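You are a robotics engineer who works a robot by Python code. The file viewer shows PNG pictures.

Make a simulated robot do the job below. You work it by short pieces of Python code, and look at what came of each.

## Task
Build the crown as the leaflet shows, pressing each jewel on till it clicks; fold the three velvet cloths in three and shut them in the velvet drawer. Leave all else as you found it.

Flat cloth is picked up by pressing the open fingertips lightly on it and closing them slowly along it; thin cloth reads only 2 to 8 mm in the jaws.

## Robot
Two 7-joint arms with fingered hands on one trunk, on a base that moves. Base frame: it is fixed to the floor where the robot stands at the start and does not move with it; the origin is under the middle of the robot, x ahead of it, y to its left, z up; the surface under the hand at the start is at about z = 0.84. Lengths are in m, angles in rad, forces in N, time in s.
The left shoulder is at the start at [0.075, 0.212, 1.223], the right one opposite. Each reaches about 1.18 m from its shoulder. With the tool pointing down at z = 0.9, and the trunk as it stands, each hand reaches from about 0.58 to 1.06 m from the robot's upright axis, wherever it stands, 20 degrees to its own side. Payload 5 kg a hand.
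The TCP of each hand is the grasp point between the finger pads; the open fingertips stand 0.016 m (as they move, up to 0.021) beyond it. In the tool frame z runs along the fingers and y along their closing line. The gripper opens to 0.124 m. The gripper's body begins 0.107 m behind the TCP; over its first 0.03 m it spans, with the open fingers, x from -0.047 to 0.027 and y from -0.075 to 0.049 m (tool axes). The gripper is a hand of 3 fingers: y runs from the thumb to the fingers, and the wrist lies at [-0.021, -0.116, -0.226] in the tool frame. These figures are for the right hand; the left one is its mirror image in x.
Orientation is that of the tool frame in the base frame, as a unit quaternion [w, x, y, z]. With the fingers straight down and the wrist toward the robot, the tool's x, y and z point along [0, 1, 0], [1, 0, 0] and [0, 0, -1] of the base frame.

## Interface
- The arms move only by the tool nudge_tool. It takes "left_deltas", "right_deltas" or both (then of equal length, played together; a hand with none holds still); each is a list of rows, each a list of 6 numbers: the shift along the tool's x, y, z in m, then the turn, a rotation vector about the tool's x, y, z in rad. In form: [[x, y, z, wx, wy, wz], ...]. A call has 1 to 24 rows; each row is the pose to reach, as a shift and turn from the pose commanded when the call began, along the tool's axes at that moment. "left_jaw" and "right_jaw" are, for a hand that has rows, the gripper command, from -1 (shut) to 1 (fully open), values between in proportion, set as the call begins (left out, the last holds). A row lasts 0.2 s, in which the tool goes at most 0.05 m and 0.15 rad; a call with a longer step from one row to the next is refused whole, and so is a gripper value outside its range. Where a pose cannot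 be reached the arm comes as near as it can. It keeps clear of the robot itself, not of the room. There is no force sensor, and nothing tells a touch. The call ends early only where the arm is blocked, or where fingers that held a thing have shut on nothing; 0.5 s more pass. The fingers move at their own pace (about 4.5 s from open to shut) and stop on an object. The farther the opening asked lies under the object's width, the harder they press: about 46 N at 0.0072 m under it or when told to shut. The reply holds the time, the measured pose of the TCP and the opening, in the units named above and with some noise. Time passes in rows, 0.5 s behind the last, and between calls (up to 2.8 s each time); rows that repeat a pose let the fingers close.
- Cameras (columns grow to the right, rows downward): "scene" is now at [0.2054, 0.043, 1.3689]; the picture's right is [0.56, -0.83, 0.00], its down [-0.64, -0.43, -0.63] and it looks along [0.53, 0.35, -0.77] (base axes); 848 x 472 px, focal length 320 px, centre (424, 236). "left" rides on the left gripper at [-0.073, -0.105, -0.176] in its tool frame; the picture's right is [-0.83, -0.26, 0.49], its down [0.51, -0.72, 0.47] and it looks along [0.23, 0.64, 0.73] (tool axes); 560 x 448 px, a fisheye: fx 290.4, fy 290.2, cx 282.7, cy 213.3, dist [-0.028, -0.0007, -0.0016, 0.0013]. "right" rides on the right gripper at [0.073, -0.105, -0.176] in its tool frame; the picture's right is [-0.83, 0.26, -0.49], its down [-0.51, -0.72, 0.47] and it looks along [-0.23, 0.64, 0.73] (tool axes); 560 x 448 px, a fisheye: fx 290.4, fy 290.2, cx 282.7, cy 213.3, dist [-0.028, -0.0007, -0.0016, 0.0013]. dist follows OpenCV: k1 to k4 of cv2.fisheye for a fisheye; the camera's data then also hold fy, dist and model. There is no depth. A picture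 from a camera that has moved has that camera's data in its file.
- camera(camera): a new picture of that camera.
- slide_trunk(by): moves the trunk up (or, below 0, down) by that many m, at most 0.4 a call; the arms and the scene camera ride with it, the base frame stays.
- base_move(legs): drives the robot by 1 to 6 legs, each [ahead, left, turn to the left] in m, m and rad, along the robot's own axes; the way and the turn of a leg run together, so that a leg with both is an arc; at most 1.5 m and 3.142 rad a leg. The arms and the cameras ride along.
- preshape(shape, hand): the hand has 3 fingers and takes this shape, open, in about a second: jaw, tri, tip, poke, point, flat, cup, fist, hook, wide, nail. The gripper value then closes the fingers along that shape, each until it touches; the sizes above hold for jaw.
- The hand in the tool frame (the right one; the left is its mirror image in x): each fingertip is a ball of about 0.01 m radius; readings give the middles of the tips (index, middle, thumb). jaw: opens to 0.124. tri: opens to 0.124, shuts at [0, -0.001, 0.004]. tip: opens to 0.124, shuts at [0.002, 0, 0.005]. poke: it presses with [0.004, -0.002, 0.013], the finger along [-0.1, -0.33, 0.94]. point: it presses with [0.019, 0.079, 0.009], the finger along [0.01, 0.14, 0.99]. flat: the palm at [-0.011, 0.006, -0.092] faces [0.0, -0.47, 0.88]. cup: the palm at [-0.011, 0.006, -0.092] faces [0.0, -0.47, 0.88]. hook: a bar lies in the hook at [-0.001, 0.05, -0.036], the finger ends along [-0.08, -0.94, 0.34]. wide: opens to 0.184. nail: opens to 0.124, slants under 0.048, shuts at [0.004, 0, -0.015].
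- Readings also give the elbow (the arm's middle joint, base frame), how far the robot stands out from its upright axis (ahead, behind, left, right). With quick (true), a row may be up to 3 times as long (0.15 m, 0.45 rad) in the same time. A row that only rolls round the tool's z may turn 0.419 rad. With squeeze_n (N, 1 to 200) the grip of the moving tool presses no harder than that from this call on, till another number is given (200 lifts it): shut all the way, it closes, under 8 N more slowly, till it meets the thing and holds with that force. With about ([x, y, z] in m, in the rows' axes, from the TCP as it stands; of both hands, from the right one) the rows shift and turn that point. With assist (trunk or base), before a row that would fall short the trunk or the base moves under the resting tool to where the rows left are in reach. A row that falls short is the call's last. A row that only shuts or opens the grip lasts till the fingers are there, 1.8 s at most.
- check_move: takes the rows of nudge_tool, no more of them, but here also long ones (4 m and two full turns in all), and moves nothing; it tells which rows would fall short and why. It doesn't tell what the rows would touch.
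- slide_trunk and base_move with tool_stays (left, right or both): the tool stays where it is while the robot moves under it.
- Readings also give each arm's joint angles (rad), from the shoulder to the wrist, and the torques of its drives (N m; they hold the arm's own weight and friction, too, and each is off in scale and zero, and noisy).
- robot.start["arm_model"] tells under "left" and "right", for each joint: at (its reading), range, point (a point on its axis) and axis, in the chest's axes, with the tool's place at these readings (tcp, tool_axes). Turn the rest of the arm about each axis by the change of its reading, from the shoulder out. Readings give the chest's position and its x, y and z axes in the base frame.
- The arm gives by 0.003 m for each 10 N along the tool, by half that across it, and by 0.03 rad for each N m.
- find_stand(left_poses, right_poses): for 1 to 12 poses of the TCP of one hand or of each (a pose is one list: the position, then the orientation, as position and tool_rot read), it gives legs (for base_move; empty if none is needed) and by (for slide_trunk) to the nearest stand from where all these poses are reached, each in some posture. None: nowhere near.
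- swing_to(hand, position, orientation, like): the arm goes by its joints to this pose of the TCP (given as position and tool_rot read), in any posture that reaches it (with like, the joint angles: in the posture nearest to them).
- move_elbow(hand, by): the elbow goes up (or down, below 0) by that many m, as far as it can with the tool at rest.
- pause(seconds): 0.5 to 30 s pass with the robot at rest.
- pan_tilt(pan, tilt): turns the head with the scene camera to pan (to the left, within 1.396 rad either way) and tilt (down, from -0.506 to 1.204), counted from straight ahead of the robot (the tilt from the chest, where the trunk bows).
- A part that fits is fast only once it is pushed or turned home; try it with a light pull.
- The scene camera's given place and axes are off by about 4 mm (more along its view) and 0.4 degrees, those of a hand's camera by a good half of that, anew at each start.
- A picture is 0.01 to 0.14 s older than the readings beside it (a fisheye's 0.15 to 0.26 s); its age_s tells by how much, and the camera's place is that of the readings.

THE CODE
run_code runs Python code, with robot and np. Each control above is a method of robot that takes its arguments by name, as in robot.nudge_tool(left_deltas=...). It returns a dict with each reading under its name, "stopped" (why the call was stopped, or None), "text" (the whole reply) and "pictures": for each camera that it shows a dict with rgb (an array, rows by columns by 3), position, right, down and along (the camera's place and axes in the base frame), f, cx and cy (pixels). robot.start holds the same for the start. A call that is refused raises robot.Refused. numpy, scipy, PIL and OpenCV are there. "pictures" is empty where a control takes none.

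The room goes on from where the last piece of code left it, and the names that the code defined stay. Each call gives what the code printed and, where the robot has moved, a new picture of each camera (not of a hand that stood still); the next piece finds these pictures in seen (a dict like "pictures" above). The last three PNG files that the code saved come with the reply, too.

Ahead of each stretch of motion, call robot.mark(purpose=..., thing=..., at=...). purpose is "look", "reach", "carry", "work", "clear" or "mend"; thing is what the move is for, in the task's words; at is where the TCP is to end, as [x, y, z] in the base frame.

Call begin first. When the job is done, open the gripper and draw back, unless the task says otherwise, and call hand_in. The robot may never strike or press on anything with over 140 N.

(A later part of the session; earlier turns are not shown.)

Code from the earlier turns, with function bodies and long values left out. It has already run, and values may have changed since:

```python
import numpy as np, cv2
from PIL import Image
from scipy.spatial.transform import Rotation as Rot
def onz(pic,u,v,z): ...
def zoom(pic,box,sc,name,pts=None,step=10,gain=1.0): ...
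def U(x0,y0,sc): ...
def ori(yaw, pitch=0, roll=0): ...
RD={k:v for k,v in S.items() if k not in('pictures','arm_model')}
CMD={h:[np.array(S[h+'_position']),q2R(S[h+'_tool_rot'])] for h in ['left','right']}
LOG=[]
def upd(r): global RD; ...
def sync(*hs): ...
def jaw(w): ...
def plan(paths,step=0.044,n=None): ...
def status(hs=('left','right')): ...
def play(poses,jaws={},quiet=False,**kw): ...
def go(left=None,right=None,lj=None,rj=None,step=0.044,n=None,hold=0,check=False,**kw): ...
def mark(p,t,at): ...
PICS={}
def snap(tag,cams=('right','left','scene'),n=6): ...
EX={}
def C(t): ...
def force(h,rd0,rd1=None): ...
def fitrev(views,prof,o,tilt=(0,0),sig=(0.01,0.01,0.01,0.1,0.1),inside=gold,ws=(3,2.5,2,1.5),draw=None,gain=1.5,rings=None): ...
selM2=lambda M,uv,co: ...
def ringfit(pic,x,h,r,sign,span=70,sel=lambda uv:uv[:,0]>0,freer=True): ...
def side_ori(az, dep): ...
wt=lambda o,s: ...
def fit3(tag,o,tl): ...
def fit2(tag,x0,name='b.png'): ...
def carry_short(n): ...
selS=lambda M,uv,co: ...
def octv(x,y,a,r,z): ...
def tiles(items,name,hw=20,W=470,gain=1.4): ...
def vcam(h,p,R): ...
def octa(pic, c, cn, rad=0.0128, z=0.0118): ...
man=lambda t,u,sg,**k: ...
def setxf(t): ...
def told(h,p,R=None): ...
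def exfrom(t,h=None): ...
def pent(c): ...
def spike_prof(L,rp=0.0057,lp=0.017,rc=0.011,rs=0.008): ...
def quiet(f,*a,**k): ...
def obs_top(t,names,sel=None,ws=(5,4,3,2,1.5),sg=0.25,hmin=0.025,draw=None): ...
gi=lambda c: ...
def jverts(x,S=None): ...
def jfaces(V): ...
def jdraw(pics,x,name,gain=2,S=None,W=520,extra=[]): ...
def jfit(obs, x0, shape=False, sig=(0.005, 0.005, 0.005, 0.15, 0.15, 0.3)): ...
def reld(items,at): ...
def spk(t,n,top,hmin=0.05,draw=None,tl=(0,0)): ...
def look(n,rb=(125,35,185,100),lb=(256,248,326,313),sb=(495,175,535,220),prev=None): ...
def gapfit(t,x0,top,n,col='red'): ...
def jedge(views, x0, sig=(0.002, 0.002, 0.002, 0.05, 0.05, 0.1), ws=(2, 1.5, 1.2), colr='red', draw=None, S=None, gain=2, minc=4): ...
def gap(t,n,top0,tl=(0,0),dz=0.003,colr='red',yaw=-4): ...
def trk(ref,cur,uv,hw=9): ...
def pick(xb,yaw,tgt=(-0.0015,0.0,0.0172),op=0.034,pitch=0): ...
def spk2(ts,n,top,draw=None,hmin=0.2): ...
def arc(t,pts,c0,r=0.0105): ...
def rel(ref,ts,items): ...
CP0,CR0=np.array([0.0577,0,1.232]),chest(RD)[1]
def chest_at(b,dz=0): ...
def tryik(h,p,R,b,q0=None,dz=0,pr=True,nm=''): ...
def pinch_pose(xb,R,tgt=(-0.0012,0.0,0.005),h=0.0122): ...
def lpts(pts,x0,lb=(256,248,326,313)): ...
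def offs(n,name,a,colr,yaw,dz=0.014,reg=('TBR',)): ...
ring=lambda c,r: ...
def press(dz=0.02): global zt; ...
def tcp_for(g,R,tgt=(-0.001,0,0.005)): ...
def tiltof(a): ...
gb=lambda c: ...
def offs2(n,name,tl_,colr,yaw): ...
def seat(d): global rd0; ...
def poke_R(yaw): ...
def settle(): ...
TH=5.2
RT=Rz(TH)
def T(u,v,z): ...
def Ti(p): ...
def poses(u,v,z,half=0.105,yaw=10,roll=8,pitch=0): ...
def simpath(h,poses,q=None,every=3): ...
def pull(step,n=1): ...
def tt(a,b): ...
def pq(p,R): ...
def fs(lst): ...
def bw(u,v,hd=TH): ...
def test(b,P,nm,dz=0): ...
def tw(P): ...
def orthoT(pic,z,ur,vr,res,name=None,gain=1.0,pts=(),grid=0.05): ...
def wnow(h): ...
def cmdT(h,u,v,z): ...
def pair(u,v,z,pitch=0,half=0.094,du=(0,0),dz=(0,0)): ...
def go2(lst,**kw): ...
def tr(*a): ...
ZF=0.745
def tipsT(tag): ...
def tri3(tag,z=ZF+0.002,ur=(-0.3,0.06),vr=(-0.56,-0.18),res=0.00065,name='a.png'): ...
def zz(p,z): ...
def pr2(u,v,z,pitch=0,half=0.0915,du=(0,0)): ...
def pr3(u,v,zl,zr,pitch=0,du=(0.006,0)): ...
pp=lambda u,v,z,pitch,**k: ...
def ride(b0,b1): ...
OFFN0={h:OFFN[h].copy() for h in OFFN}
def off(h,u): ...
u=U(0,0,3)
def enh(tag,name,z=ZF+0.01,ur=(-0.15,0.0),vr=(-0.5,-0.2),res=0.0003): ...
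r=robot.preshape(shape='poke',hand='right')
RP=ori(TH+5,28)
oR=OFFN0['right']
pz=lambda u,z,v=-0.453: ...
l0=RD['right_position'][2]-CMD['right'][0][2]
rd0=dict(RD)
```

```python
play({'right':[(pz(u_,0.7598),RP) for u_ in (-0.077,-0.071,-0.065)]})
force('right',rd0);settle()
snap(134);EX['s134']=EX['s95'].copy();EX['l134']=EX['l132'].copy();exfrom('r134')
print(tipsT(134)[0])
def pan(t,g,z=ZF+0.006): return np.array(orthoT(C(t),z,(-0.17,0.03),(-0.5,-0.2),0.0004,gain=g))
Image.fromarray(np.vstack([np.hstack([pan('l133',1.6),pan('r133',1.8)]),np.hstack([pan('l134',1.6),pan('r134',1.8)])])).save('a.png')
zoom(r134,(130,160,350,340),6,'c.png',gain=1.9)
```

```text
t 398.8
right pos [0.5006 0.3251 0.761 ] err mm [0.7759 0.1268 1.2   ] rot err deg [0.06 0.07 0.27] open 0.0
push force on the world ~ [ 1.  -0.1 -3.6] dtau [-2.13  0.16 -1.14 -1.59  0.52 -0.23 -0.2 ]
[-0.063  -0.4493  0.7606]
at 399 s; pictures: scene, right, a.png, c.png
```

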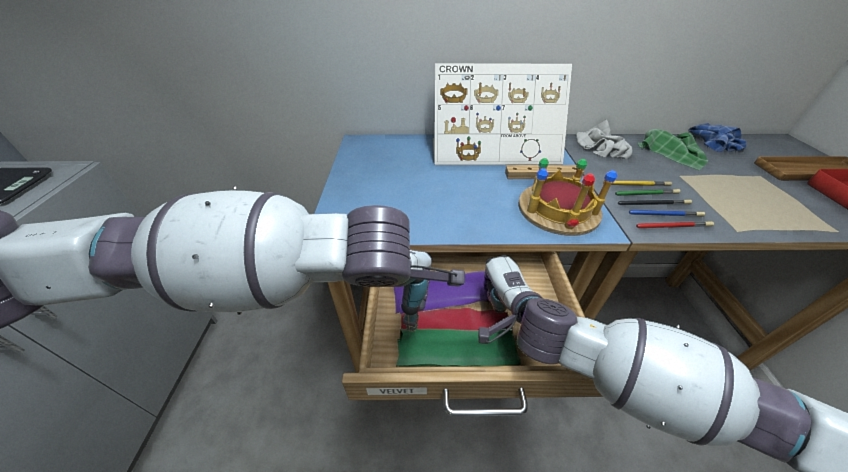

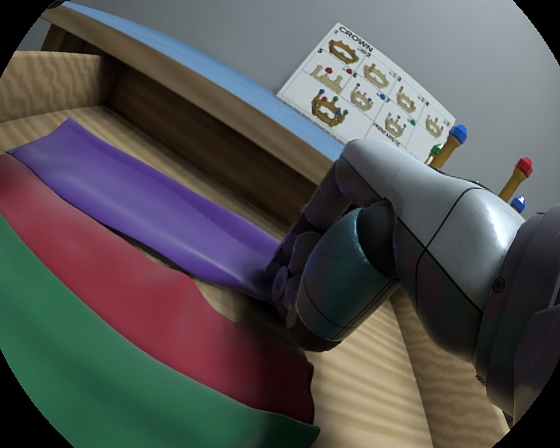

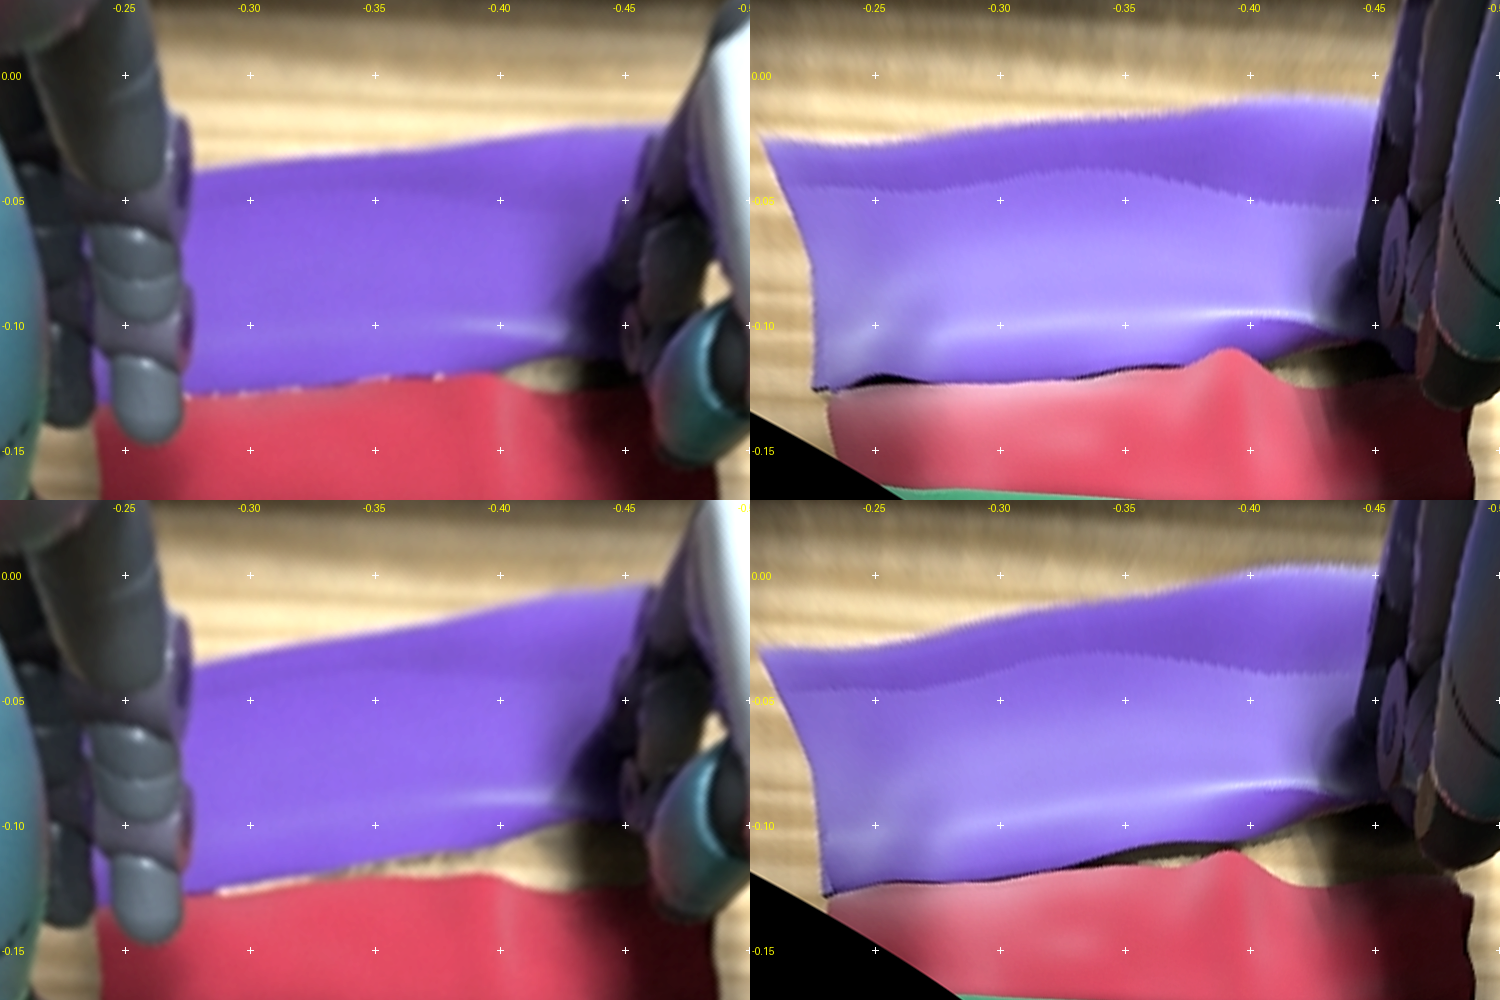

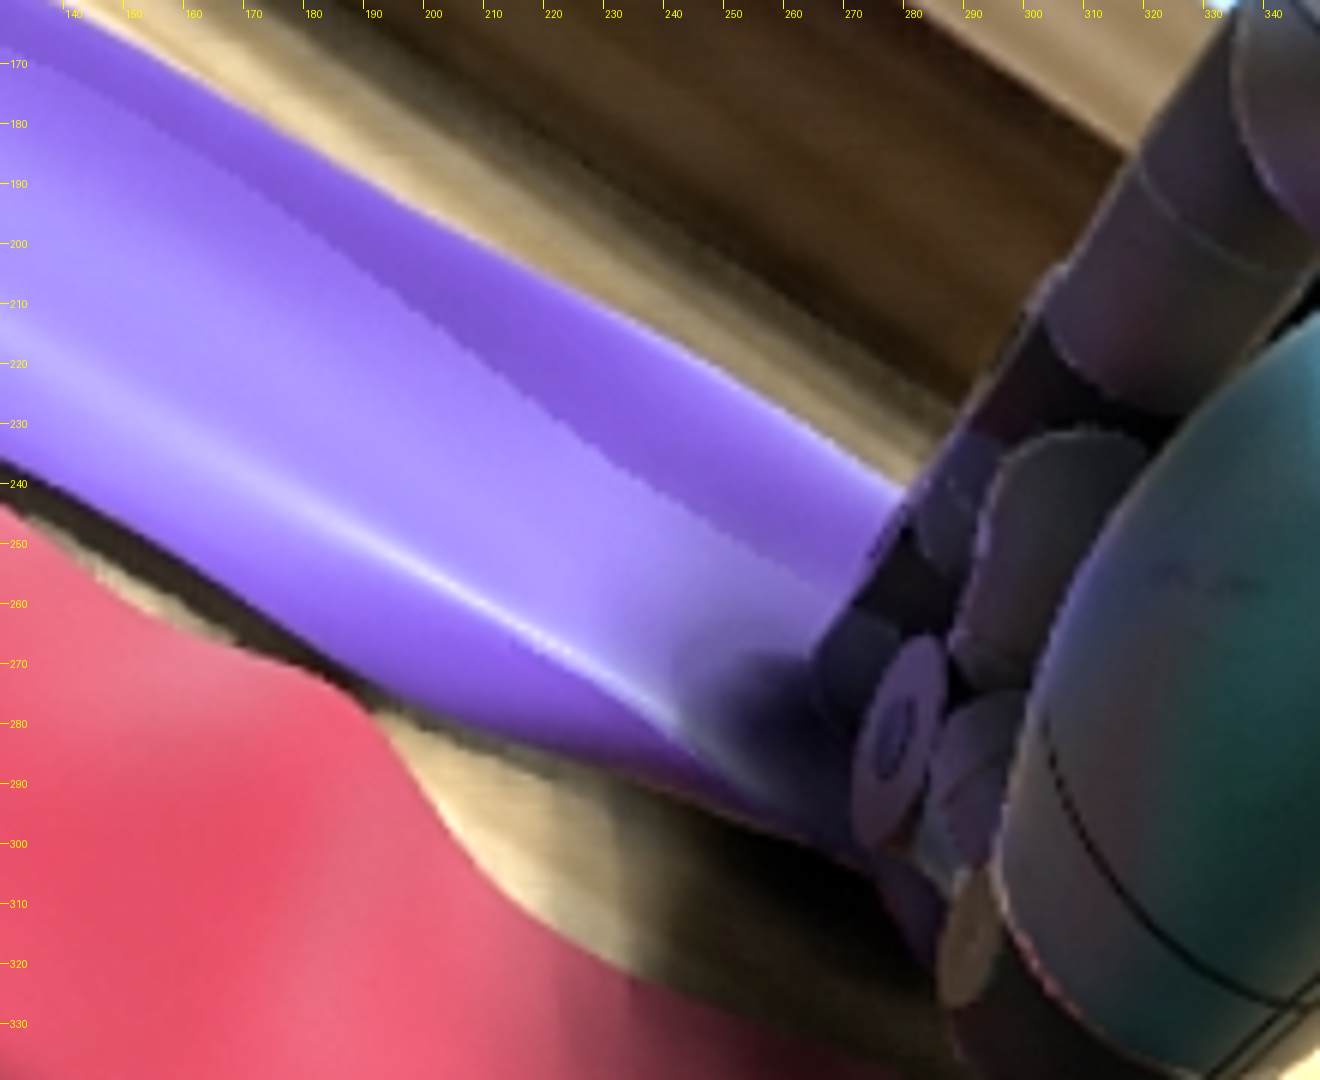

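```python
play({'right':[(pz(u_,0.7598),RP) for u_ in (-0.070,-0.077,-0.083,-0.086)]+[(pz(-0.086,0.765),RP),(pz(-0.088,0.778),RP),(pz(-0.095,0.80,-0.456),ori(TH+5,26)),(pz(-0.108,0.83,-0.465),ori(TH+5,21))]})
settle();snap(135);EX['s135']=EX['s95'].copy();EX['l135']=EX['l132'].copy();exfrom('r135')
tri3(135,z=ZF+0.01,ur=(-0.34,0.03))
S=C('s129');us=U(290,150,4)
print('bar',[Ti(onz(S,*us(*p),0.7715)).round(4).tolist() for p in ((660,1049),(785,1048),(915,1046))])
WL=[(T(-0.30,-0.35,0.872),ori(TH-8,2)),(T(-0.375,-0.425,0.845),ori(TH-4,18)),(T(-0.392,-0.432,0.80),ori(TH-4,25)),(T(-0.39,-0.432,0.765),ori(TH-4,27))]
WR=[(T(-0.13,-0.52,0.90),ori(TH+8,12)),(T(-0.15,-0.66,0.97),ori(TH+5,5)),(T(-0.17,-0.76,0.99),ori(TH,5))]
ps=plan({'left':WL,'right':WR},0.04,None);ql=simpath('left',ps['left'],every=1);simpath('right',ps['right'],every=3)
go(left=WL,right=WR,check=True)
simpath('left',[(T(u_,-0.432,0.765),ori(TH-4,27)) for u_ in np.linspace(-0.39,-0.04,8)],q=ql,every=1);
```

```text
t 401.4
right pos [0.459  0.309  0.8296] err mm [ 0.9114 -0.1254 -0.4   ] rot err deg [ 0.   -0.18  0.11] open 0.0
[[-0.105, -0.461, 0.829], [-0.13, -0.482, 0.884], [-0.129, -0.459, 0.878], [-0.188, -0.284, 0.861], [-0.182, -0.26, 0.86], [-0.234, -0.269, 0.87]]
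bar [[-0.3519, -0.3418, 0.7715], [-0.3521, -0.3973, 0.7715], [-0.3518, -0.4553, 0.7715]]
0 [ 1.79  0.66 -1.57  2.28  0.79 -1.49  1.47] 0.0 0.0 elbow [0.19 0.95 1.12]
1 [ 1.78  0.61 -1.59  2.33  0.71 -1.57  1.55] 0.0 0.0 elbow [0.2  0.93 1.11]
2 [ 1.76  0.54 -1.62  2.38  0.62 -1.67  1.65] 0.0 0.0 elbow [0.22 0.9  1.09]
3 [ 1.74  0.46 -1.66  2.41  0.54 -1.78  1.73] 0.0 0.0 elbow [0.23 0.87 1.08]
4 [ 1.72  0.36 -1.71  2.43  0.43 -1.89  1.81] 0.0 0.0 elbow [0.25 0.82 1.06]
5 [ 1.81  0.23 -1.86  2.42  0.42 -1.96  2.01] 0.0 0.0 elbow [0.28 0.76 1.09]
6 [ 2.02  0.   -2.07  2.4   0.54 -1.96  2.36] 0.0 0.0 elbow [0.31 0.66 1.18]
7 [ 2.14 -0.23 -2.23  2.36  0.64 -1.96  2.66] 0.0 0.0 elbow [0.3  0.56 1.23]
8 [ 2.14 -0.35 -2.35  2.31  0.64 -1.96  2.8 ] 1.8 1.2 elbow [0.28 0.5  1.23]
9 [ 2.09 -0.35 -2.4   2.28  0.59 -1.96  2.8 ] 3.7 2.5 elbow [0.28 0.5  1.21]
10 [ 2.07 -0.35 -2.42  2.26  0.56 -1.96  2.79] 4.2 2.8 elbow [0.28 0.5  1.2 ]
0 [ 1.22  1.06 -1.11  2.26  0.19 -1.11  1.22] 0.0 0.0 elbow [ 0.08 -0.15  1.04]
3 [ 1.36  1.26 -1.05  2.3   0.64 -1.07  1.02] 0.0 0.0 elbow [ 0.05 -0.2   1.12]
6 [ 1.42  1.45 -0.99  2.24  0.96 -1.    0.82] 0.0 0.0 elbow [-0.02 -0.23  1.19]
9 [ 1.42  1.63 -1.    2.18  1.11 -0.88  0.71] 0.0 0.0 elbow [-0.09 -0.25  1.24]
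10 [ 1.42  1.65 -1.    2.17  1.12 -0.87  0.7 ] 0.0 0.0 elbow [-0.09 -0.25  1.24]
10 rows: every row is in reach
left fingertips at the last pose, as now bent (base frame): [[0.198, 0.306, 0.769], [0.199, 0.33, 0.769], [0.153, 0.313, 0.747]]
right fingertips at the last pose, as now bent (base frame): [[0.423, 0.013, 0.985], [0.414, -0.006, 1.045], [0.412, 0.015, 1.038]]
0 [ 2.07 -0.35 -2.42  2.26  0.56 -1.96  2.79] 4.2 2.8 elbow [0.28 0.5  1.2 ]
1 [ 2.11 -0.33 -2.44  2.21  0.54 -1.91  2.77] 0.0 0.0 elbow [0.29 0.51 1.21]
2 [ 2.16 -0.28 -2.46  2.16  0.5  -1.8   2.73] 0.0 0.0 elbow [0.29 0.54 1.24]
3 [ 2.2  -0.24 -2.47  2.1   0.47 -1.68  2.69] 0.0 0.0 elbow [0.3  0.56 1.26]
4 [ 2.23 -0.2  -2.49  2.03  0.45 -1.57  2.65] 0.0 0.0 elbow [0.3  0.57 1.27]
5 [ 2.25 -0.17 -2.51  1.95  0.43 -1.47  2.61] 0.0 0.0 elbow [0.3  0.59 1.28]
6 [ 2.25 -0.14 -2.52  1.86  0.42 -1.36  2.57] 0.0 0.0 elbow [0.3  0.6  1.28]
7 [ 2.24 -0.12 -2.52  1.75  0.41 -1.27  2.52] 0.0 0.0 elbow [0.3  0.62 1.28]
at 402 s; pictures: scene, right, a.png
```

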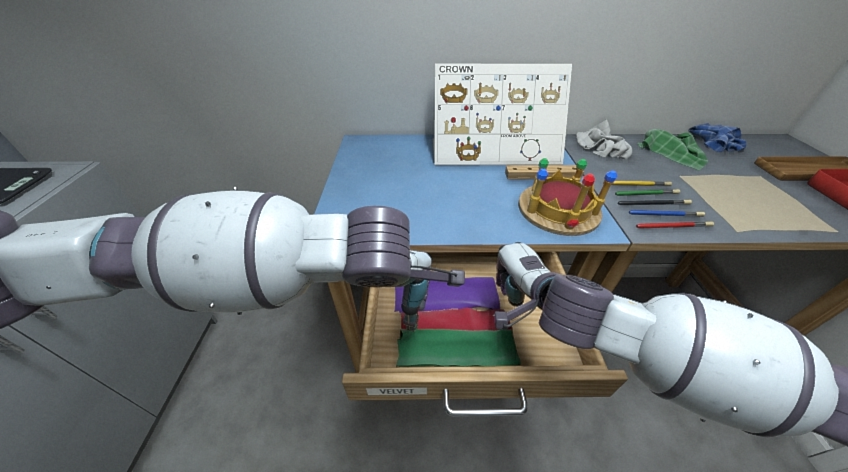

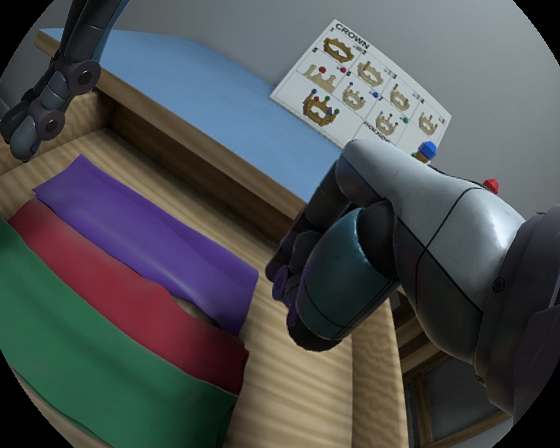

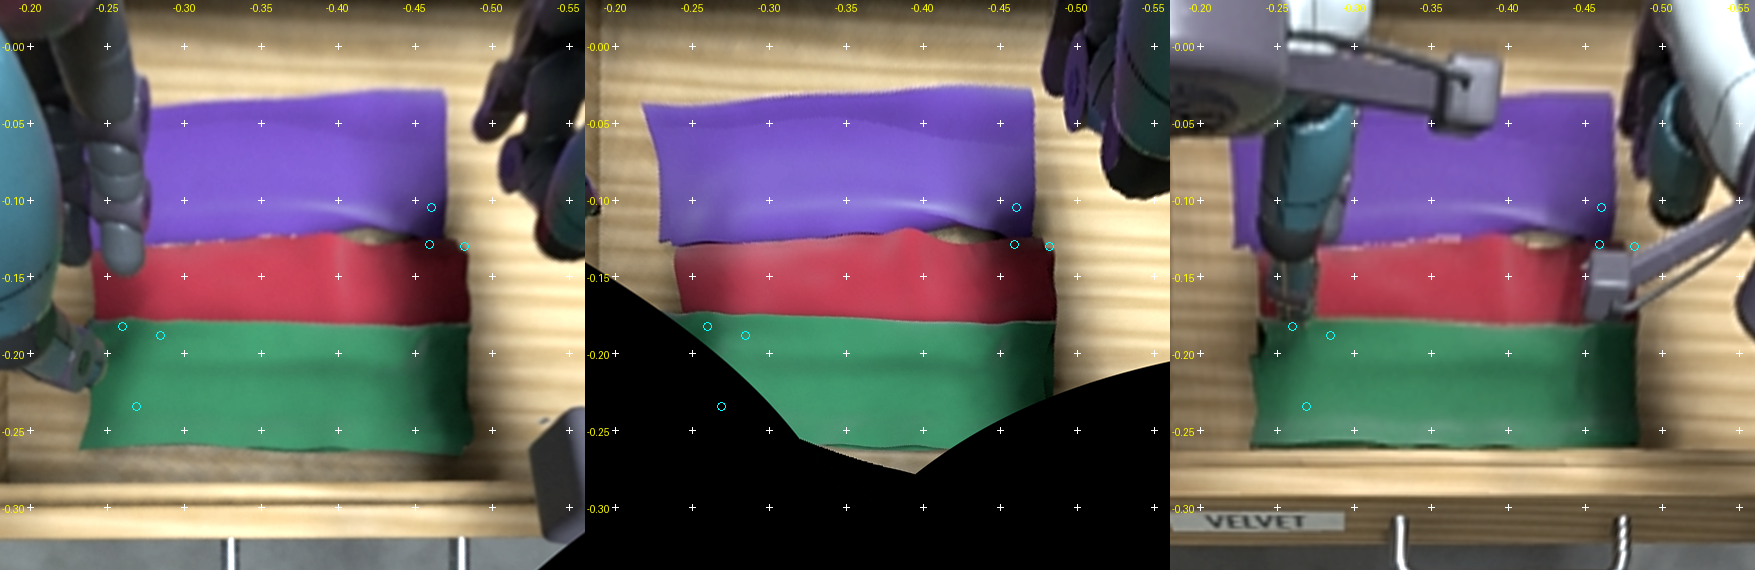

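```python
from PIL import Image
r=robot.camera(camera='scene'); im=r['pictures']['scene']['rgb']
Image.fromarray(im).resize((1696,944),Image.LANCZOS).save('s.png')
```

```text
at 402 s; pictures: s.png
```

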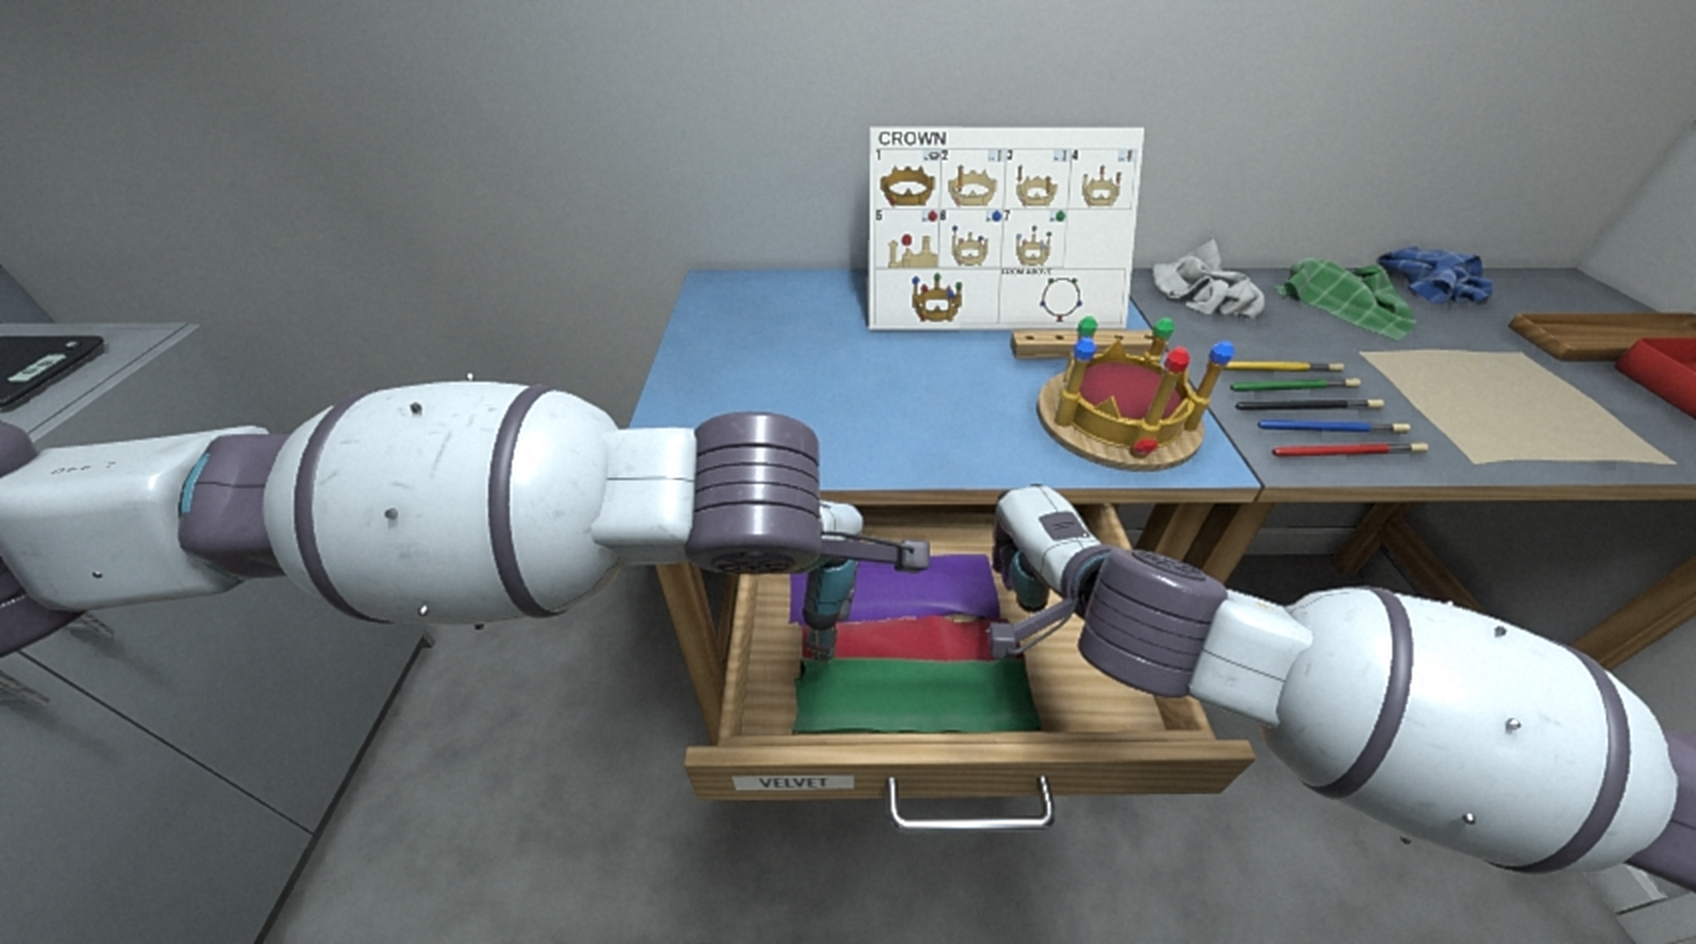

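```python
last=None
for rd in LOG:
    b=rd.get('robot x, y, heading')
    if b is not None and (last is None or np.linalg.norm(np.array(b)-last)>0.02):
        print(rd['t'],b,Ti([b[0],b[1],0]).round(3),rd['stands out']); last=np.array(b)
print(Ti(RD['left_elbow']),Ti(RD['right_elbow']))
b0=np.array(RD['robot x, y, heading'])
for back in [0,0.1,0.15,0.2,0.25]:
    b=(b0[0]-back*np.cos(b0[2]),b0[1]-back*np.sin(b0[2]),b0[2])
    print('back',back)
    for h,v,yaw in (('left',-0.39,TH-5),('right',-0.40,TH+5)):
        for pitch in (30,45):
            q=RD[h+'_joint angles']
            for u in (-0.39,-0.05):
                q,e,er=tryik(h,T(u,v,0.765),ori(yaw,pitch),b,q,nm=f'p{pitch} u{u}')
for h in ('left','right'):
    print(h,[j['range'] for j in robot.start['arm_model'][h]['joints']] if 'joints' in robot.start['arm_model'][h] else robot.start['arm_model'][h])
```

```text
0.9 [0.0025, 0.0034, -0.003] [-0.587 -0.727  0.   ] [0.79, 0.26, 0.68, 0.52]
148.9 [0.1244, 0.3405, -0.002] [-0.435 -0.402  0.   ] [0.76, 0.26, 0.59, 0.76]
220.5 [-0.2038, 0.4334, 0.087] [-0.753 -0.28   0.   ] [0.72, 0.27, 0.68, 0.76]
362.8 [-0.0886, 0.5027, 0.086] [-0.632 -0.221  0.   ] [1.1, 0.26, 0.49, 0.38]
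375.1 [-0.2298, 0.4335, 0.082] [-0.779 -0.278  0.   ] [0.86, 0.26, 0.58, 0.54]
[-0.315   0.203   1.1209] [-0.5201 -0.881   1.0191]
back 0
p30 u-0.39 left [ 1.05  0.39 -1.77  2.33 -0.75 -1.96  1.47] err 0.0 0.0 elbow [0.08 0.8  0.83] wrist [-0.05  0.38  0.9 ]
p30 u-0.05 left [ 1.34  0.48 -1.44  1.88 -0.27 -1.38  1.5 ] err 0.0 0.0 elbow [0.18 0.83 0.93] wrist [0.29 0.41 0.9 ]
p45 u-0.39 left [ 1.05  0.39 -1.9   2.23 -1.05 -1.96  1.51] err 0.0 0.0 elbow [0.07 0.79 0.83] wrist [-0.07  0.38  0.84]
p45 u-0.05 left [ 1.34  0.48 -1.58  1.84 -0.6  -1.41  1.69] err 0.0 0.0 elbow [0.17 0.83 0.93] wrist [0.27 0.41 0.84]
p30 u-0.39 right [ 0.82  0.95 -1.59  2.46 -0.93 -1.38  1.57] err 16.8 4.1 elbow [-0.06 -0.15  0.93] wrist [-0.04  0.29  0.87]
p30 u-0.05 right [ 1.3   0.75 -1.38  1.98 -0.23 -1.03  1.44] err 0.0 0.0 elbow [ 0.12 -0.08  0.97] wrist [0.3  0.32 0.9 ]
p45 u-0.39 right [ 0.69  0.97 -1.53  2.42 -1.22 -1.33  1.65] err 0.0 0.0 elbow [-0.1  -0.15  0.93] wrist [-0.06  0.28  0.84]
p45 u-0.05 right [ 1.14  0.74 -1.32  1.94 -0.69 -0.98  1.64] err 0.0 0.0 elbow [ 0.08 -0.08  0.93] wrist [0.27 0.31 0.84]
back 0.1
p30 u-0.39 left [ 1.52  0.37 -1.99  2.25 -0.3  -1.96  1.86] err 0.0 0.0 elbow [0.13 0.78 0.97] wrist [-0.05  0.38  0.9 ]
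p30 u-0.05 left [ 1.73  0.42 -1.82  1.66 -0.05 -1.24  1.81] err 0.0 0.0 elbow [0.17 0.8  1.06] wrist [0.29 0.41 0.9 ]
p45 u-0.39 left [ 1.35  0.39 -1.98  2.17 -0.75 -1.96  1.73] err 0.0 0.0 elbow [0.08 0.79 0.91] wrist [-0.07  0.38  0.84]
p45 u-0.05 left [ 1.58  0.42 -1.76  1.63 -0.44 -1.31  1.88] err 0.0 0.0 elbow [0.14 0.8  1.  ] wrist [0.27 0.41 0.84]
p30 u-0.39 right [ 0.85  0.91 -1.31  2.42 -0.58 -1.25  1.41] err 0.0 0.0 elbow [-0.13 -0.14  0.93] wrist [-0.04  0.29  0.9 ]
p30 u-0.05 right [ 1.28  0.63 -1.22  1.74 -0.14 -0.88  1.28] err 0.0 0.0 elbow [ 0.04 -0.04  0.94] wrist [0.3  0.32 0.9 ]
p45 u-0.39 right [ 0.8   0.92 -1.39  2.33 -1.02 -1.22  1.63] err 0.0 0.0 elbow [-0.15 -0.14  0.92] wrist [-0.06  0.28  0.84]
p45 u-0.05 right [ 1.22  0.63 -1.27  1.71 -0.62 -0.83  1.63] err 0.0 0.0 elbow [ 0.02 -0.04  0.93] wrist [0.27 0.31 0.84]
back 0.15
p30 u-0.39 left [ 1.56  0.41 -1.95  2.19 -0.26 -1.85  1.86] err 0.0 0.0 elbow [0.08 0.79 0.99] wrist [-0.05  0.38  0.9 ]
p30 u-0.05 left [ 1.74  0.39 -1.8   1.53 -0.02 -1.13  1.79] err 0.0 0.0 elbow [0.12 0.78 1.07] wrist [0.29 0.41 0.9 ]
p45 u-0.39 left [ 1.54  0.35 -2.08  2.12 -0.55 -1.96  1.9 ] err 0.0 0.0 elbow [0.08 0.77 0.98] wrist [-0.07  0.38  0.84]
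p45 u-0.05 left [ 1.72  0.36 -1.93  1.51 -0.33 -1.26  2.03] err 0.0 0.0 elbow [0.12 0.77 1.05] wrist [0.27 0.41 0.84]
p30 u-0.39 right [ 0.92  0.88 -1.27  2.35 -0.49 -1.2   1.39] err 0.0 0.0 elbow [-0.16 -0.14  0.93] wrist [-0.04  0.29  0.9 ]
p30 u-0.05 right [ 1.34  0.57 -1.21  1.6  -0.1  -0.81  1.25] err 0.0 0.0 elbow [ 0.02 -0.02  0.95] wrist [0.3  0.32 0.9 ]
p45 u-0.39 right [ 0.85  0.88 -1.33  2.27 -0.93 -1.16  1.61] err 0.0 0.0 elbow [-0.18 -0.14  0.92] wrist [-0.06  0.28  0.84]
p45 u-0.05 right [ 1.26  0.57 -1.24  1.58 -0.61 -0.76  1.63] err 0.0 0.0 elbow [-0.   -0.02  0.93] wrist [0.27 0.31 0.84]
back 0.2
p30 u-0.39 left [ 1.58  0.44 -1.9   2.13 -0.22 -1.73  1.84] err 0.0 0.0 elbow [0.04 0.8  1.  ] wrist [-0.05  0.38  0.9 ]
p30 u-0.05 left [ 1.74  0.35 -1.77  1.38  0.   -1.03  1.76] err 0.0 0.0 elbow [0.08 0.76 1.07] wrist [0.29 0.41 0.9 ]
p45 u-0.39 left [ 1.58  0.38 -2.05  2.06 -0.51 -1.85  1.92] err 0.0 0.0 elbow [0.04 0.78 0.99] wrist [-0.07  0.38  0.84]
p45 u-0.05 left [ 1.73  0.32 -1.91  1.37 -0.32 -1.15  2.04] err 0.0 0.0 elbow [0.08 0.75 1.06] wrist [0.27 0.41 0.84]
p30 u-0.39 right [ 0.98  0.85 -1.24  2.26 -0.41 -1.15  1.37] err 0.0 0.0 elbow [-0.18 -0.13  0.92] wrist [-0.04  0.29  0.9 ]
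p30 u-0.05 right [ 1.39  0.5  -1.22  1.45 -0.06 -0.73  1.23] err 0.0 0.0 elbow [-0.01  0.01  0.96] wrist [0.3  0.32 0.9 ]
p45 u-0.39 right [ 0.9   0.85 -1.29  2.2  -0.85 -1.1   1.6 ] err 0.0 0.0 elbow [-0.21 -0.13  0.91] wrist [-0.06  0.28  0.84]
p45 u-0.05 right [ 1.3   0.5  -1.22  1.43 -0.61 -0.67  1.64] err 0.0 0.0 elbow [-0.03  0.    0.93] wrist [0.27 0.31 0.84]
back 0.25
p30 u-0.39 left [ 1.6   0.46 -1.85  2.05 -0.19 -1.63  1.82] err 0.0 0.0 elbow [-0.01  0.81  1.01] wrist [-0.05  0.38  0.9 ]
p30 u-0.05 left [ 1.74  0.29 -1.75  1.21  0.02 -0.91  1.73] err 0.0 0.0 elbow [0.04 0.73 1.06] wrist [0.29 0.41 0.9 ]
p45 u-0.39 left [ 1.6   0.41 -2.    1.99 -0.48 -1.74  1.93] err 0.0 0.0 elbow [-0.01  0.79  1.  ] wrist [-0.07  0.38  0.84]
p45 u-0.05 left [ 1.73  0.27 -1.88  1.2  -0.32 -1.03  2.05] err 0.0 0.0 elbow [0.03 0.72 1.05] wrist [0.27 0.41 0.84]
p30 u-0.39 right [ 1.04  0.81 -1.22  2.17 -0.34 -1.1   1.35] err 0.0 0.0 elbow [-0.21 -0.12  0.93] wrist [-0.04  0.29  0.9 ]
p30 u-0.05 right [ 1.44  0.43 -1.22  1.27 -0.02 -0.65  1.2 ] err 0.0 0.0 elbow [-0.03  0.03  0.97] wrist [0.3  0.32 0.9 ]
p45 u-0.39 right [ 0.95  0.81 -1.25  2.11 -0.78 -1.04  1.59] err 0.0 0.0 elbow [-0.24 -0.12  0.91] wrist [-0.06  0.28  0.84]
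p45 u-0.05 right [ 1.34  0.43 -1.2   1.27 -0.62 -0.58  1.65] err 0.0 0.0 elbow [-0.06  0.03  0.93] wrist [0.27 0.31 0.84]
left {'at': [-0.14207, 0.80809, 1.01439, 2.30314, 1.19189, -1.45159, 0.04869], 'range': [[-1.15192, 2.96706], [-0.40143, 2.56563], [-2.56563, 2.56563], [0.03491, 2.51327], [-2.86234, 2.86234], [-2.00713, 2.00713], [-3.00197, 3.00197]], 'point': [[0.02, 0.1279, 0.0], [0.02, 0.2117, 0.0], [0.0059, 0.3155, -0.0982], [-0.0049, 0.5787, -0.3081], [0.0804, 0.6054, -0.1929], [0.2362, 0.5912, 0.0634], [0.2863, 0.5912, 0.0406]], 'axis': [[0.0, -1.0, 0.0], [0.9899, 0.0, -0.1417], [0.0979, -0.7229, 0.6839], [0.7865, -0.3649, -0.4983], [-0.5189, 0.0472, -0.8535], [-0.0204, -0.9989, -0.0428], [-0.9102, 0.0008, 0.4141]], 'slides': [False, False, False, False, False, False, False], 'tcp': [0.4457, 0.5696, -0.0794], 'tool_axes': [[0.0002, 1.0, -0.0015], [0.8785, 0.0005, 0.4777], [0.4777, -0.0014, -0.8785]]}
right {'at': [1.71479, 0.54926, -1.22435, 2.05251, 0.73025, -1.69332, 1.29015], 'range': [[-1.15192, 2.96706], [-0.40143, 2.56563], [-2.56563, 2.56563], [0.03491, 2.51327], [-2.86234, 2.86234], [-2.00713, 2.00713], [-3.00197, 3.00197]], 'point': [[0.02, -0.128, 0.0], [0.02, -0.2117, 0.0], [0.1411, -0.2867, 0.0176], [0.4395, -0.4327, 0.0731], [0.4731, -0.3013, 0.1267], [0.472, -0.0152, 0.2178], [0.522, -0.0147, 0.1949]], 'axis': [[0.0, -1.0, 0.0], [0.1435, 0.0, -0.9897], [0.8441, -0.5221, 0.1224], [-0.3104, -0.2896, 0.9054], [-0.0036, 0.9528, 0.3035], [0.4028, -0.2764, 0.8726], [0.9089, 0.008, -0.417]], 'slides': [False, False, False, False, False, False, False], 'tcp': [0.6809, 0.0081, 0.0744], 'tool_axes': [[-0.0075, 1.0, 0.0028], [0.88, 0.0053, 0.4749], [0.4749, 0.006, -0.88]]}
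at 402 s; pictures: none, as the robot has not moved
```

```python
print(len(PICS))
pts=[np.array([-0.65,0.40,0.0]),np.array([-0.65,0.40,0.5]),np.array([-0.6,0.9,0.3]),np.array([-0.6,-0.1,0.3])]
for k,q in PICS.items():
    try:
        P=np.array(q['position']);a=np.array(q['along']);rr=np.array(q['right']);d=np.array(q['down'])
    except Exception as e: continue
    res=[]
    for p in pts:
        x=p-P; X=np.array([x@rr,x@d,x@a])
        H,W=q['rgb'].shape[:2]
        if k[0]=='s':
            if X[2]<=0.05: res.append(None); continue
            uv=np.array([q['cx']+q['f']*X[0]/X[2],q['cy']+q['f']*X[1]/X[2]])
        else:
            th=np.arctan2(np.hypot(X[0],X[1]),X[2]); rho=np.hypot(X[0],X[1])
            uv=np.array([q['cx'],q['cy']])+q['f']*th*(1-0.028*th*th)*X[:2]/rho
        res.append(uv.round() if (0<uv[0]<W and 0<uv[1]<H) else None)
    if any(r is not None for r in res): print(k,res)
seenset=set()
for k,q in PICS.items():
    if k[0]=='s':
        key=(tuple(np.round(q['position'],1)),tuple(np.round(q['along'],1)))
        if key not in seenset: seenset.add(key); print(k,key)
```

```text
373
r106 [array([ 42., 447.]), None, None, None]
r131 [array([ 43., 445.]), None, None, None]
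s0 ((np.float64(0.2), np.float64(0.0), np.float64(1.4)), (np.float64(0.5), np.float64(0.4), np.float64(-0.8)))
s58 ((np.float64(0.3), np.float64(0.4), np.float64(1.4)), (np.float64(0.5), np.float64(0.4), np.float64(-0.8)))
s92 ((np.float64(0.0), np.float64(0.5), np.float64(1.4)), (np.float64(0.7), np.float64(0.1), np.float64(-0.7)))
s124 ((np.float64(0.1), np.float64(0.5), np.float64(1.4)), (np.float64(0.7), np.float64(0.1), np.float64(-0.7)))
at 402 s; pictures: none, as the robot has not moved
```

```python
zs=np.array([rd['chest position'][2] for rd in LOG if 'chest position' in rd]); print(zs.min(),zs.max())
print(CP0,CR0)
b=tuple(RD['robot x, y, heading'])
for dz in (0,0.08,0.14):
    print('dz',dz)
    for h,v,yaw in (('left',-0.39,TH-5),('left',-0.39,TH-20),('right',-0.40,TH+5)):
        for pitch in (20,30):
            q=RD[h+'_joint angles']
            for u in (-0.39,-0.05):
                q,e,er=tryik(h,T(u,v,0.765),ori(yaw,pitch),b,q,dz=dz,nm=f'y{yaw-TH:.0f} p{pitch} u{u}')
def pose7(p,R):
    qq=Rot.from_matrix(R).as_quat(); return [float(x) for x in p]+[float(qq[3]),float(qq[0]),float(qq[1]),float(qq[2])]
print(robot.find_stand(left_poses=[pose7(T(u,-0.39,0.765),ori(TH-5,27)) for u in (-0.40,-0.2,-0.05)])['text'])
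print(robot.find_stand(right_poses=[pose7(T(u,-0.40,0.765),ori(TH+5,27)) for u in (-0.40,-0.2,-0.05)])['text'])
```

```text
1.2306 1.2335
[0.0577 0.     1.232 ] [[ 0.879   0.      0.4769]
 [ 0.      1.      0.    ]
 [-0.4769  0.      0.879 ]]
dz 0
y-5 p20 u-0.39 left [ 1.03  0.4  -1.65  2.37 -0.53 -1.96  1.43] err 0.0 0.0 elbow [0.07 0.8  0.83] wrist [-0.02  0.38  0.94]
y-5 p20 u-0.05 left [ 1.31  0.46 -1.31  1.88 -0.06 -1.39  1.35] err 0.0 0.0 elbow [0.17 0.83 0.92] wrist [0.32 0.41 0.94]
y-5 p30 u-0.39 left [ 1.05  0.39 -1.77  2.33 -0.75 -1.96  1.47] err 0.0 0.0 elbow [0.08 0.8  0.83] wrist [-0.05  0.38  0.9 ]
y-5 p30 u-0.05 left [ 1.34  0.48 -1.44  1.88 -0.27 -1.38  1.5 ] err 0.0 0.0 elbow [0.18 0.83 0.93] wrist [0.29 0.41 0.9 ]
y-20 p20 u-0.39 left [ 1.48  0.42 -2.02  2.43 -0.27 -1.83  1.73] err 0.0 0.0 elbow [0.21 0.81 0.96] wrist [-0.01  0.42  0.94]
y-20 p20 u-0.05 left [ 1.75  0.55 -1.82  1.9   0.09 -1.09  1.62] err 0.0 0.0 elbow [0.25 0.87 1.08] wrist [0.33 0.46 0.94]
y-20 p30 u-0.39 left [ 1.45  0.4  -2.12  2.4  -0.53 -1.88  1.74] err 0.0 0.0 elbow [0.2  0.81 0.94] wrist [-0.03  0.43  0.9 ]
y-20 p30 u-0.05 left [ 1.74  0.55 -1.92  1.91 -0.17 -1.14  1.81] err 0.0 0.0 elbow [0.24 0.87 1.08] wrist [0.31 0.46 0.9 ]
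y5 p20 u-0.39 right [ 0.94  0.92 -1.63  2.46 -0.71 -1.43  1.54] err 36.1 6.6 elbow [-0.02 -0.14  0.93] wrist [-0.02  0.3   0.88]
y5 p20 u-0.05 right [ 1.39  0.74 -1.4   1.97  0.05 -1.08  1.33] err 0.0 0.0 elbow [ 0.14 -0.08  0.99] wrist [0.33 0.32 0.94]
y5 p30 u-0.39 right [ 0.82  0.95 -1.59  2.46 -0.93 -1.38  1.57] err 16.8 4.1 elbow [-0.06 -0.15  0.93] wrist [-0.04  0.29  0.87]
y5 p30 u-0.05 right [ 1.3   0.75 -1.38  1.98 -0.23 -1.03  1.44] err 0.0 0.0 elbow [ 0.12 -0.08  0.97] wrist [0.3  0.32 0.9 ]
dz 0.08
y-5 p20 u-0.39 left [ 1.29  0.35 -1.98  2.22 -0.35 -1.96  1.84] err 0.0 0.0 elbow [0.16 0.78 0.97] wrist [-0.02  0.38  0.94]
y-5 p20 u-0.05 left [ 1.55  0.44 -1.75  1.75 -0.01 -1.31  1.74] err 0.0 0.0 elbow [0.23 0.82 1.08] wrist [0.32 0.41 0.94]
y-5 p30 u-0.39 left [ 1.17  0.37 -1.97  2.17 -0.65 -1.96  1.75] err 0.0 0.0 elbow [0.12 0.79 0.94] wrist [-0.05  0.38  0.9 ]
y-5 p30 u-0.05 left [ 1.45  0.45 -1.71  1.75 -0.28 -1.35  1.77] err 0.0 0.0 elbow [0.21 0.82 1.04] wrist [0.29 0.41 0.9 ]
y-20 p20 u-0.39 left [ 1.39  0.44 -2.07  2.28 -0.38 -1.71  1.77] err 0.0 0.0 elbow [0.18 0.82 1.01] wrist [-0.01  0.42  0.94]
y-20 p20 u-0.05 left [ 1.67  0.5  -1.89  1.77 -0.03 -1.03  1.72] err 0.0 0.0 elbow [0.24 0.85 1.12] wrist [0.33 0.46 0.94]
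y-20 p30 u-0.39 left [ 1.37  0.41 -2.17  2.23 -0.6  -1.78  1.82] err 0.0 0.0 elbow [0.18 0.81 1.  ] wrist [-0.03  0.43  0.9 ]
y-20 p30 u-0.05 left [ 1.67  0.49 -1.98  1.78 -0.29 -1.1   1.92] err 0.0 0.0 elbow [0.24 0.84 1.12] wrist [0.31 0.46 0.9 ]
y5 p20 u-0.39 right [ 0.72  0.93 -1.41  2.41 -0.63 -1.28  1.46] err 0.0 0.0 elbow [-0.08 -0.14  1.  ] wrist [-0.01  0.29  0.94]
y5 p20 u-0.05 right [ 1.19  0.68 -1.27  1.84 -0.08 -0.97  1.27] err 0.0 0.0 elbow [ 0.1  -0.05  1.01] wrist [0.33 0.32 0.94]
y5 p30 u-0.39 right [ 0.68  0.93 -1.46  2.35 -0.91 -1.26  1.59] err 0.0 0.0 elbow [-0.09 -0.14  1.  ] wrist [-0.04  0.29  0.9 ]
y5 p30 u-0.05 right [ 1.15  0.7  -1.31  1.84 -0.38 -0.93  1.47] err 0.0 0.0 elbow [ 0.09 -0.06  1.  ] wrist [0.3  0.32 0.9 ]
dz 0.14
y-5 p20 u-0.39 left [ 1.32  0.32 -2.1   2.1  -0.32 -1.9   1.99] err 0.0 0.0 elbow [0.17 0.77 1.03] wrist [-0.02  0.38  0.94]
y-5 p20 u-0.05 left [ 1.59  0.39 -1.9   1.64 -0.03 -1.25  1.89] err 0.0 0.0 elbow [0.24 0.79 1.14] wrist [0.32 0.41 0.94]
y-5 p30 u-0.39 left [ 1.25  0.31 -2.12  2.04 -0.56 -1.96  1.96] err 0.0 0.0 elbow [0.15 0.76 1.01] wrist [-0.05  0.38  0.9 ]
y-5 p30 u-0.05 left [ 1.53  0.38 -1.92  1.63 -0.27 -1.33  1.97] err 0.0 0.0 elbow [0.23 0.79 1.12] wrist [0.29 0.41 0.9 ]
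y-20 p20 u-0.39 left [ 1.33  0.43 -2.1   2.15 -0.44 -1.63  1.83] err 0.0 0.0 elbow [0.16 0.82 1.05] wrist [-0.01  0.42  0.94]
y-20 p20 u-0.05 left [ 1.62  0.46 -1.94  1.66 -0.11 -0.98  1.8 ] err 0.0 0.0 elbow [0.24 0.83 1.16] wrist [0.33 0.46 0.94]
y-20 p30 u-0.39 left [ 1.33  0.4  -2.2   2.1  -0.64 -1.71  1.9 ] err 0.0 0.0 elbow [0.16 0.8  1.04] wrist [-0.03  0.43  0.9 ]
y-20 p30 u-0.05 left [ 1.62  0.44 -2.03  1.65 -0.36 -1.07  2.01] err 0.0 0.0 elbow [0.24 0.82 1.15] wrist [0.31 0.46 0.9 ]
y5 p20 u-0.39 right [ 0.7   0.9  -1.43  2.27 -0.7  -1.21  1.54] err 0.0 0.0 elbow [-0.08 -0.13  1.04] wrist [-0.01  0.29  0.94]
y5 p20 u-0.05 right [ 1.16  0.65 -1.32  1.73 -0.17 -0.9   1.36] err 0.0 0.0 elbow [ 0.1  -0.04  1.05] wrist [0.33 0.32 0.94]
y5 p30 u-0.39 right [ 0.68  0.9  -1.49  2.21 -0.98 -1.22  1.69] err 0.0 0.0 elbow [-0.09 -0.13  1.04] wrist [-0.04  0.29  0.9 ]
y5 p30 u-0.05 right [ 1.12  0.66 -1.36  1.72 -0.49 -0.87  1.59] err 0.0 0.0 elbow [ 0.09 -0.04  1.04] wrist [0.3  0.32 0.9 ]
legs: []
by: 0.0
legs: []
by: 0.1
at 402 s; pictures: scene
```

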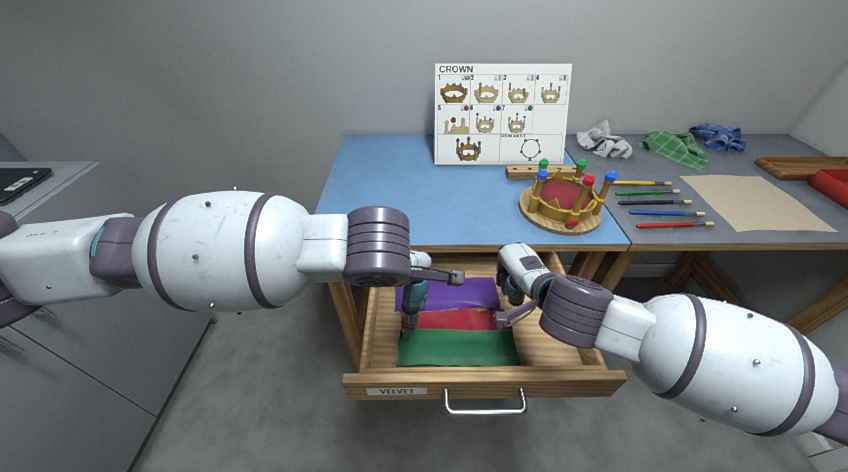

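```python
mark('clear','velvet cloths',CMD['right'][0]+[0,0,0.13])
r=robot.slide_trunk(by=0.13); upd(r); print(r['text'])
sync(); 
for h in ('left','right'): print(h,Ti(CMD[h][0]).round(3))
```

```text
t: 404.0
left_position: [0.3419, 0.4841, 1.0009]
left_tool_rot: [-0.049, 0.738, 0.67, -0.064]
left_opening: 0.0285
left_shape: jaw
left_fingertips: [[-0.0088, 0.0233, 0.0047], [0.0166, 0.0251, 0.0042], [-0.0006, -0.0253, 0.0038]]
left_joint angles: [1.098, 0.578, -1.108, 2.089, 0.691, -1.628, 1.063]
left_joint torques: [34.07, 1.18, 14.85, 6.55, -0.51, 0.64, -0.34]
left_elbow: [0.0929, 0.91, 1.1231]
right_position: [0.4601, 0.3085, 0.9587]
right_tool_rot: [0.116, 0.629, 0.755, 0.144]
right_opening: 0.0
right_shape: poke
right_fingertips: [[0.0047, 0.0014, 0.0041], [-0.014, -0.0039, -0.0576], [0.008, -0.0036, -0.0503]]
right_joint angles: [0.545, 0.749, -0.625, 2.08, 0.157, -1.066, 0.813]
right_joint torques: [24.25, 14.27, 11.99, 7.62, -1.4, 1.96, 0.42]
right_elbow: [-0.0129, -0.0701, 1.0351]
trunk travel left (down, up): [-0.548, 0.015]
robot x, y, heading: [-0.2298, 0.4335, 0.082]
stands out: [0.72, 0.26, 0.54, 0.62]
chest position: [-0.2299, 0.4356, 1.3693]
chest axes: [[0.9801, 0.0797, -0.1817], [-0.081, 0.9967, -0.0001], [0.1811, 0.0148, 0.9834]]
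head pan, tilt: [0.0, 0.749]
left [-0.205 -0.279  1.001]
right [-0.103 -0.465  0.959]
at 404 s; pictures: scene, right, left
```

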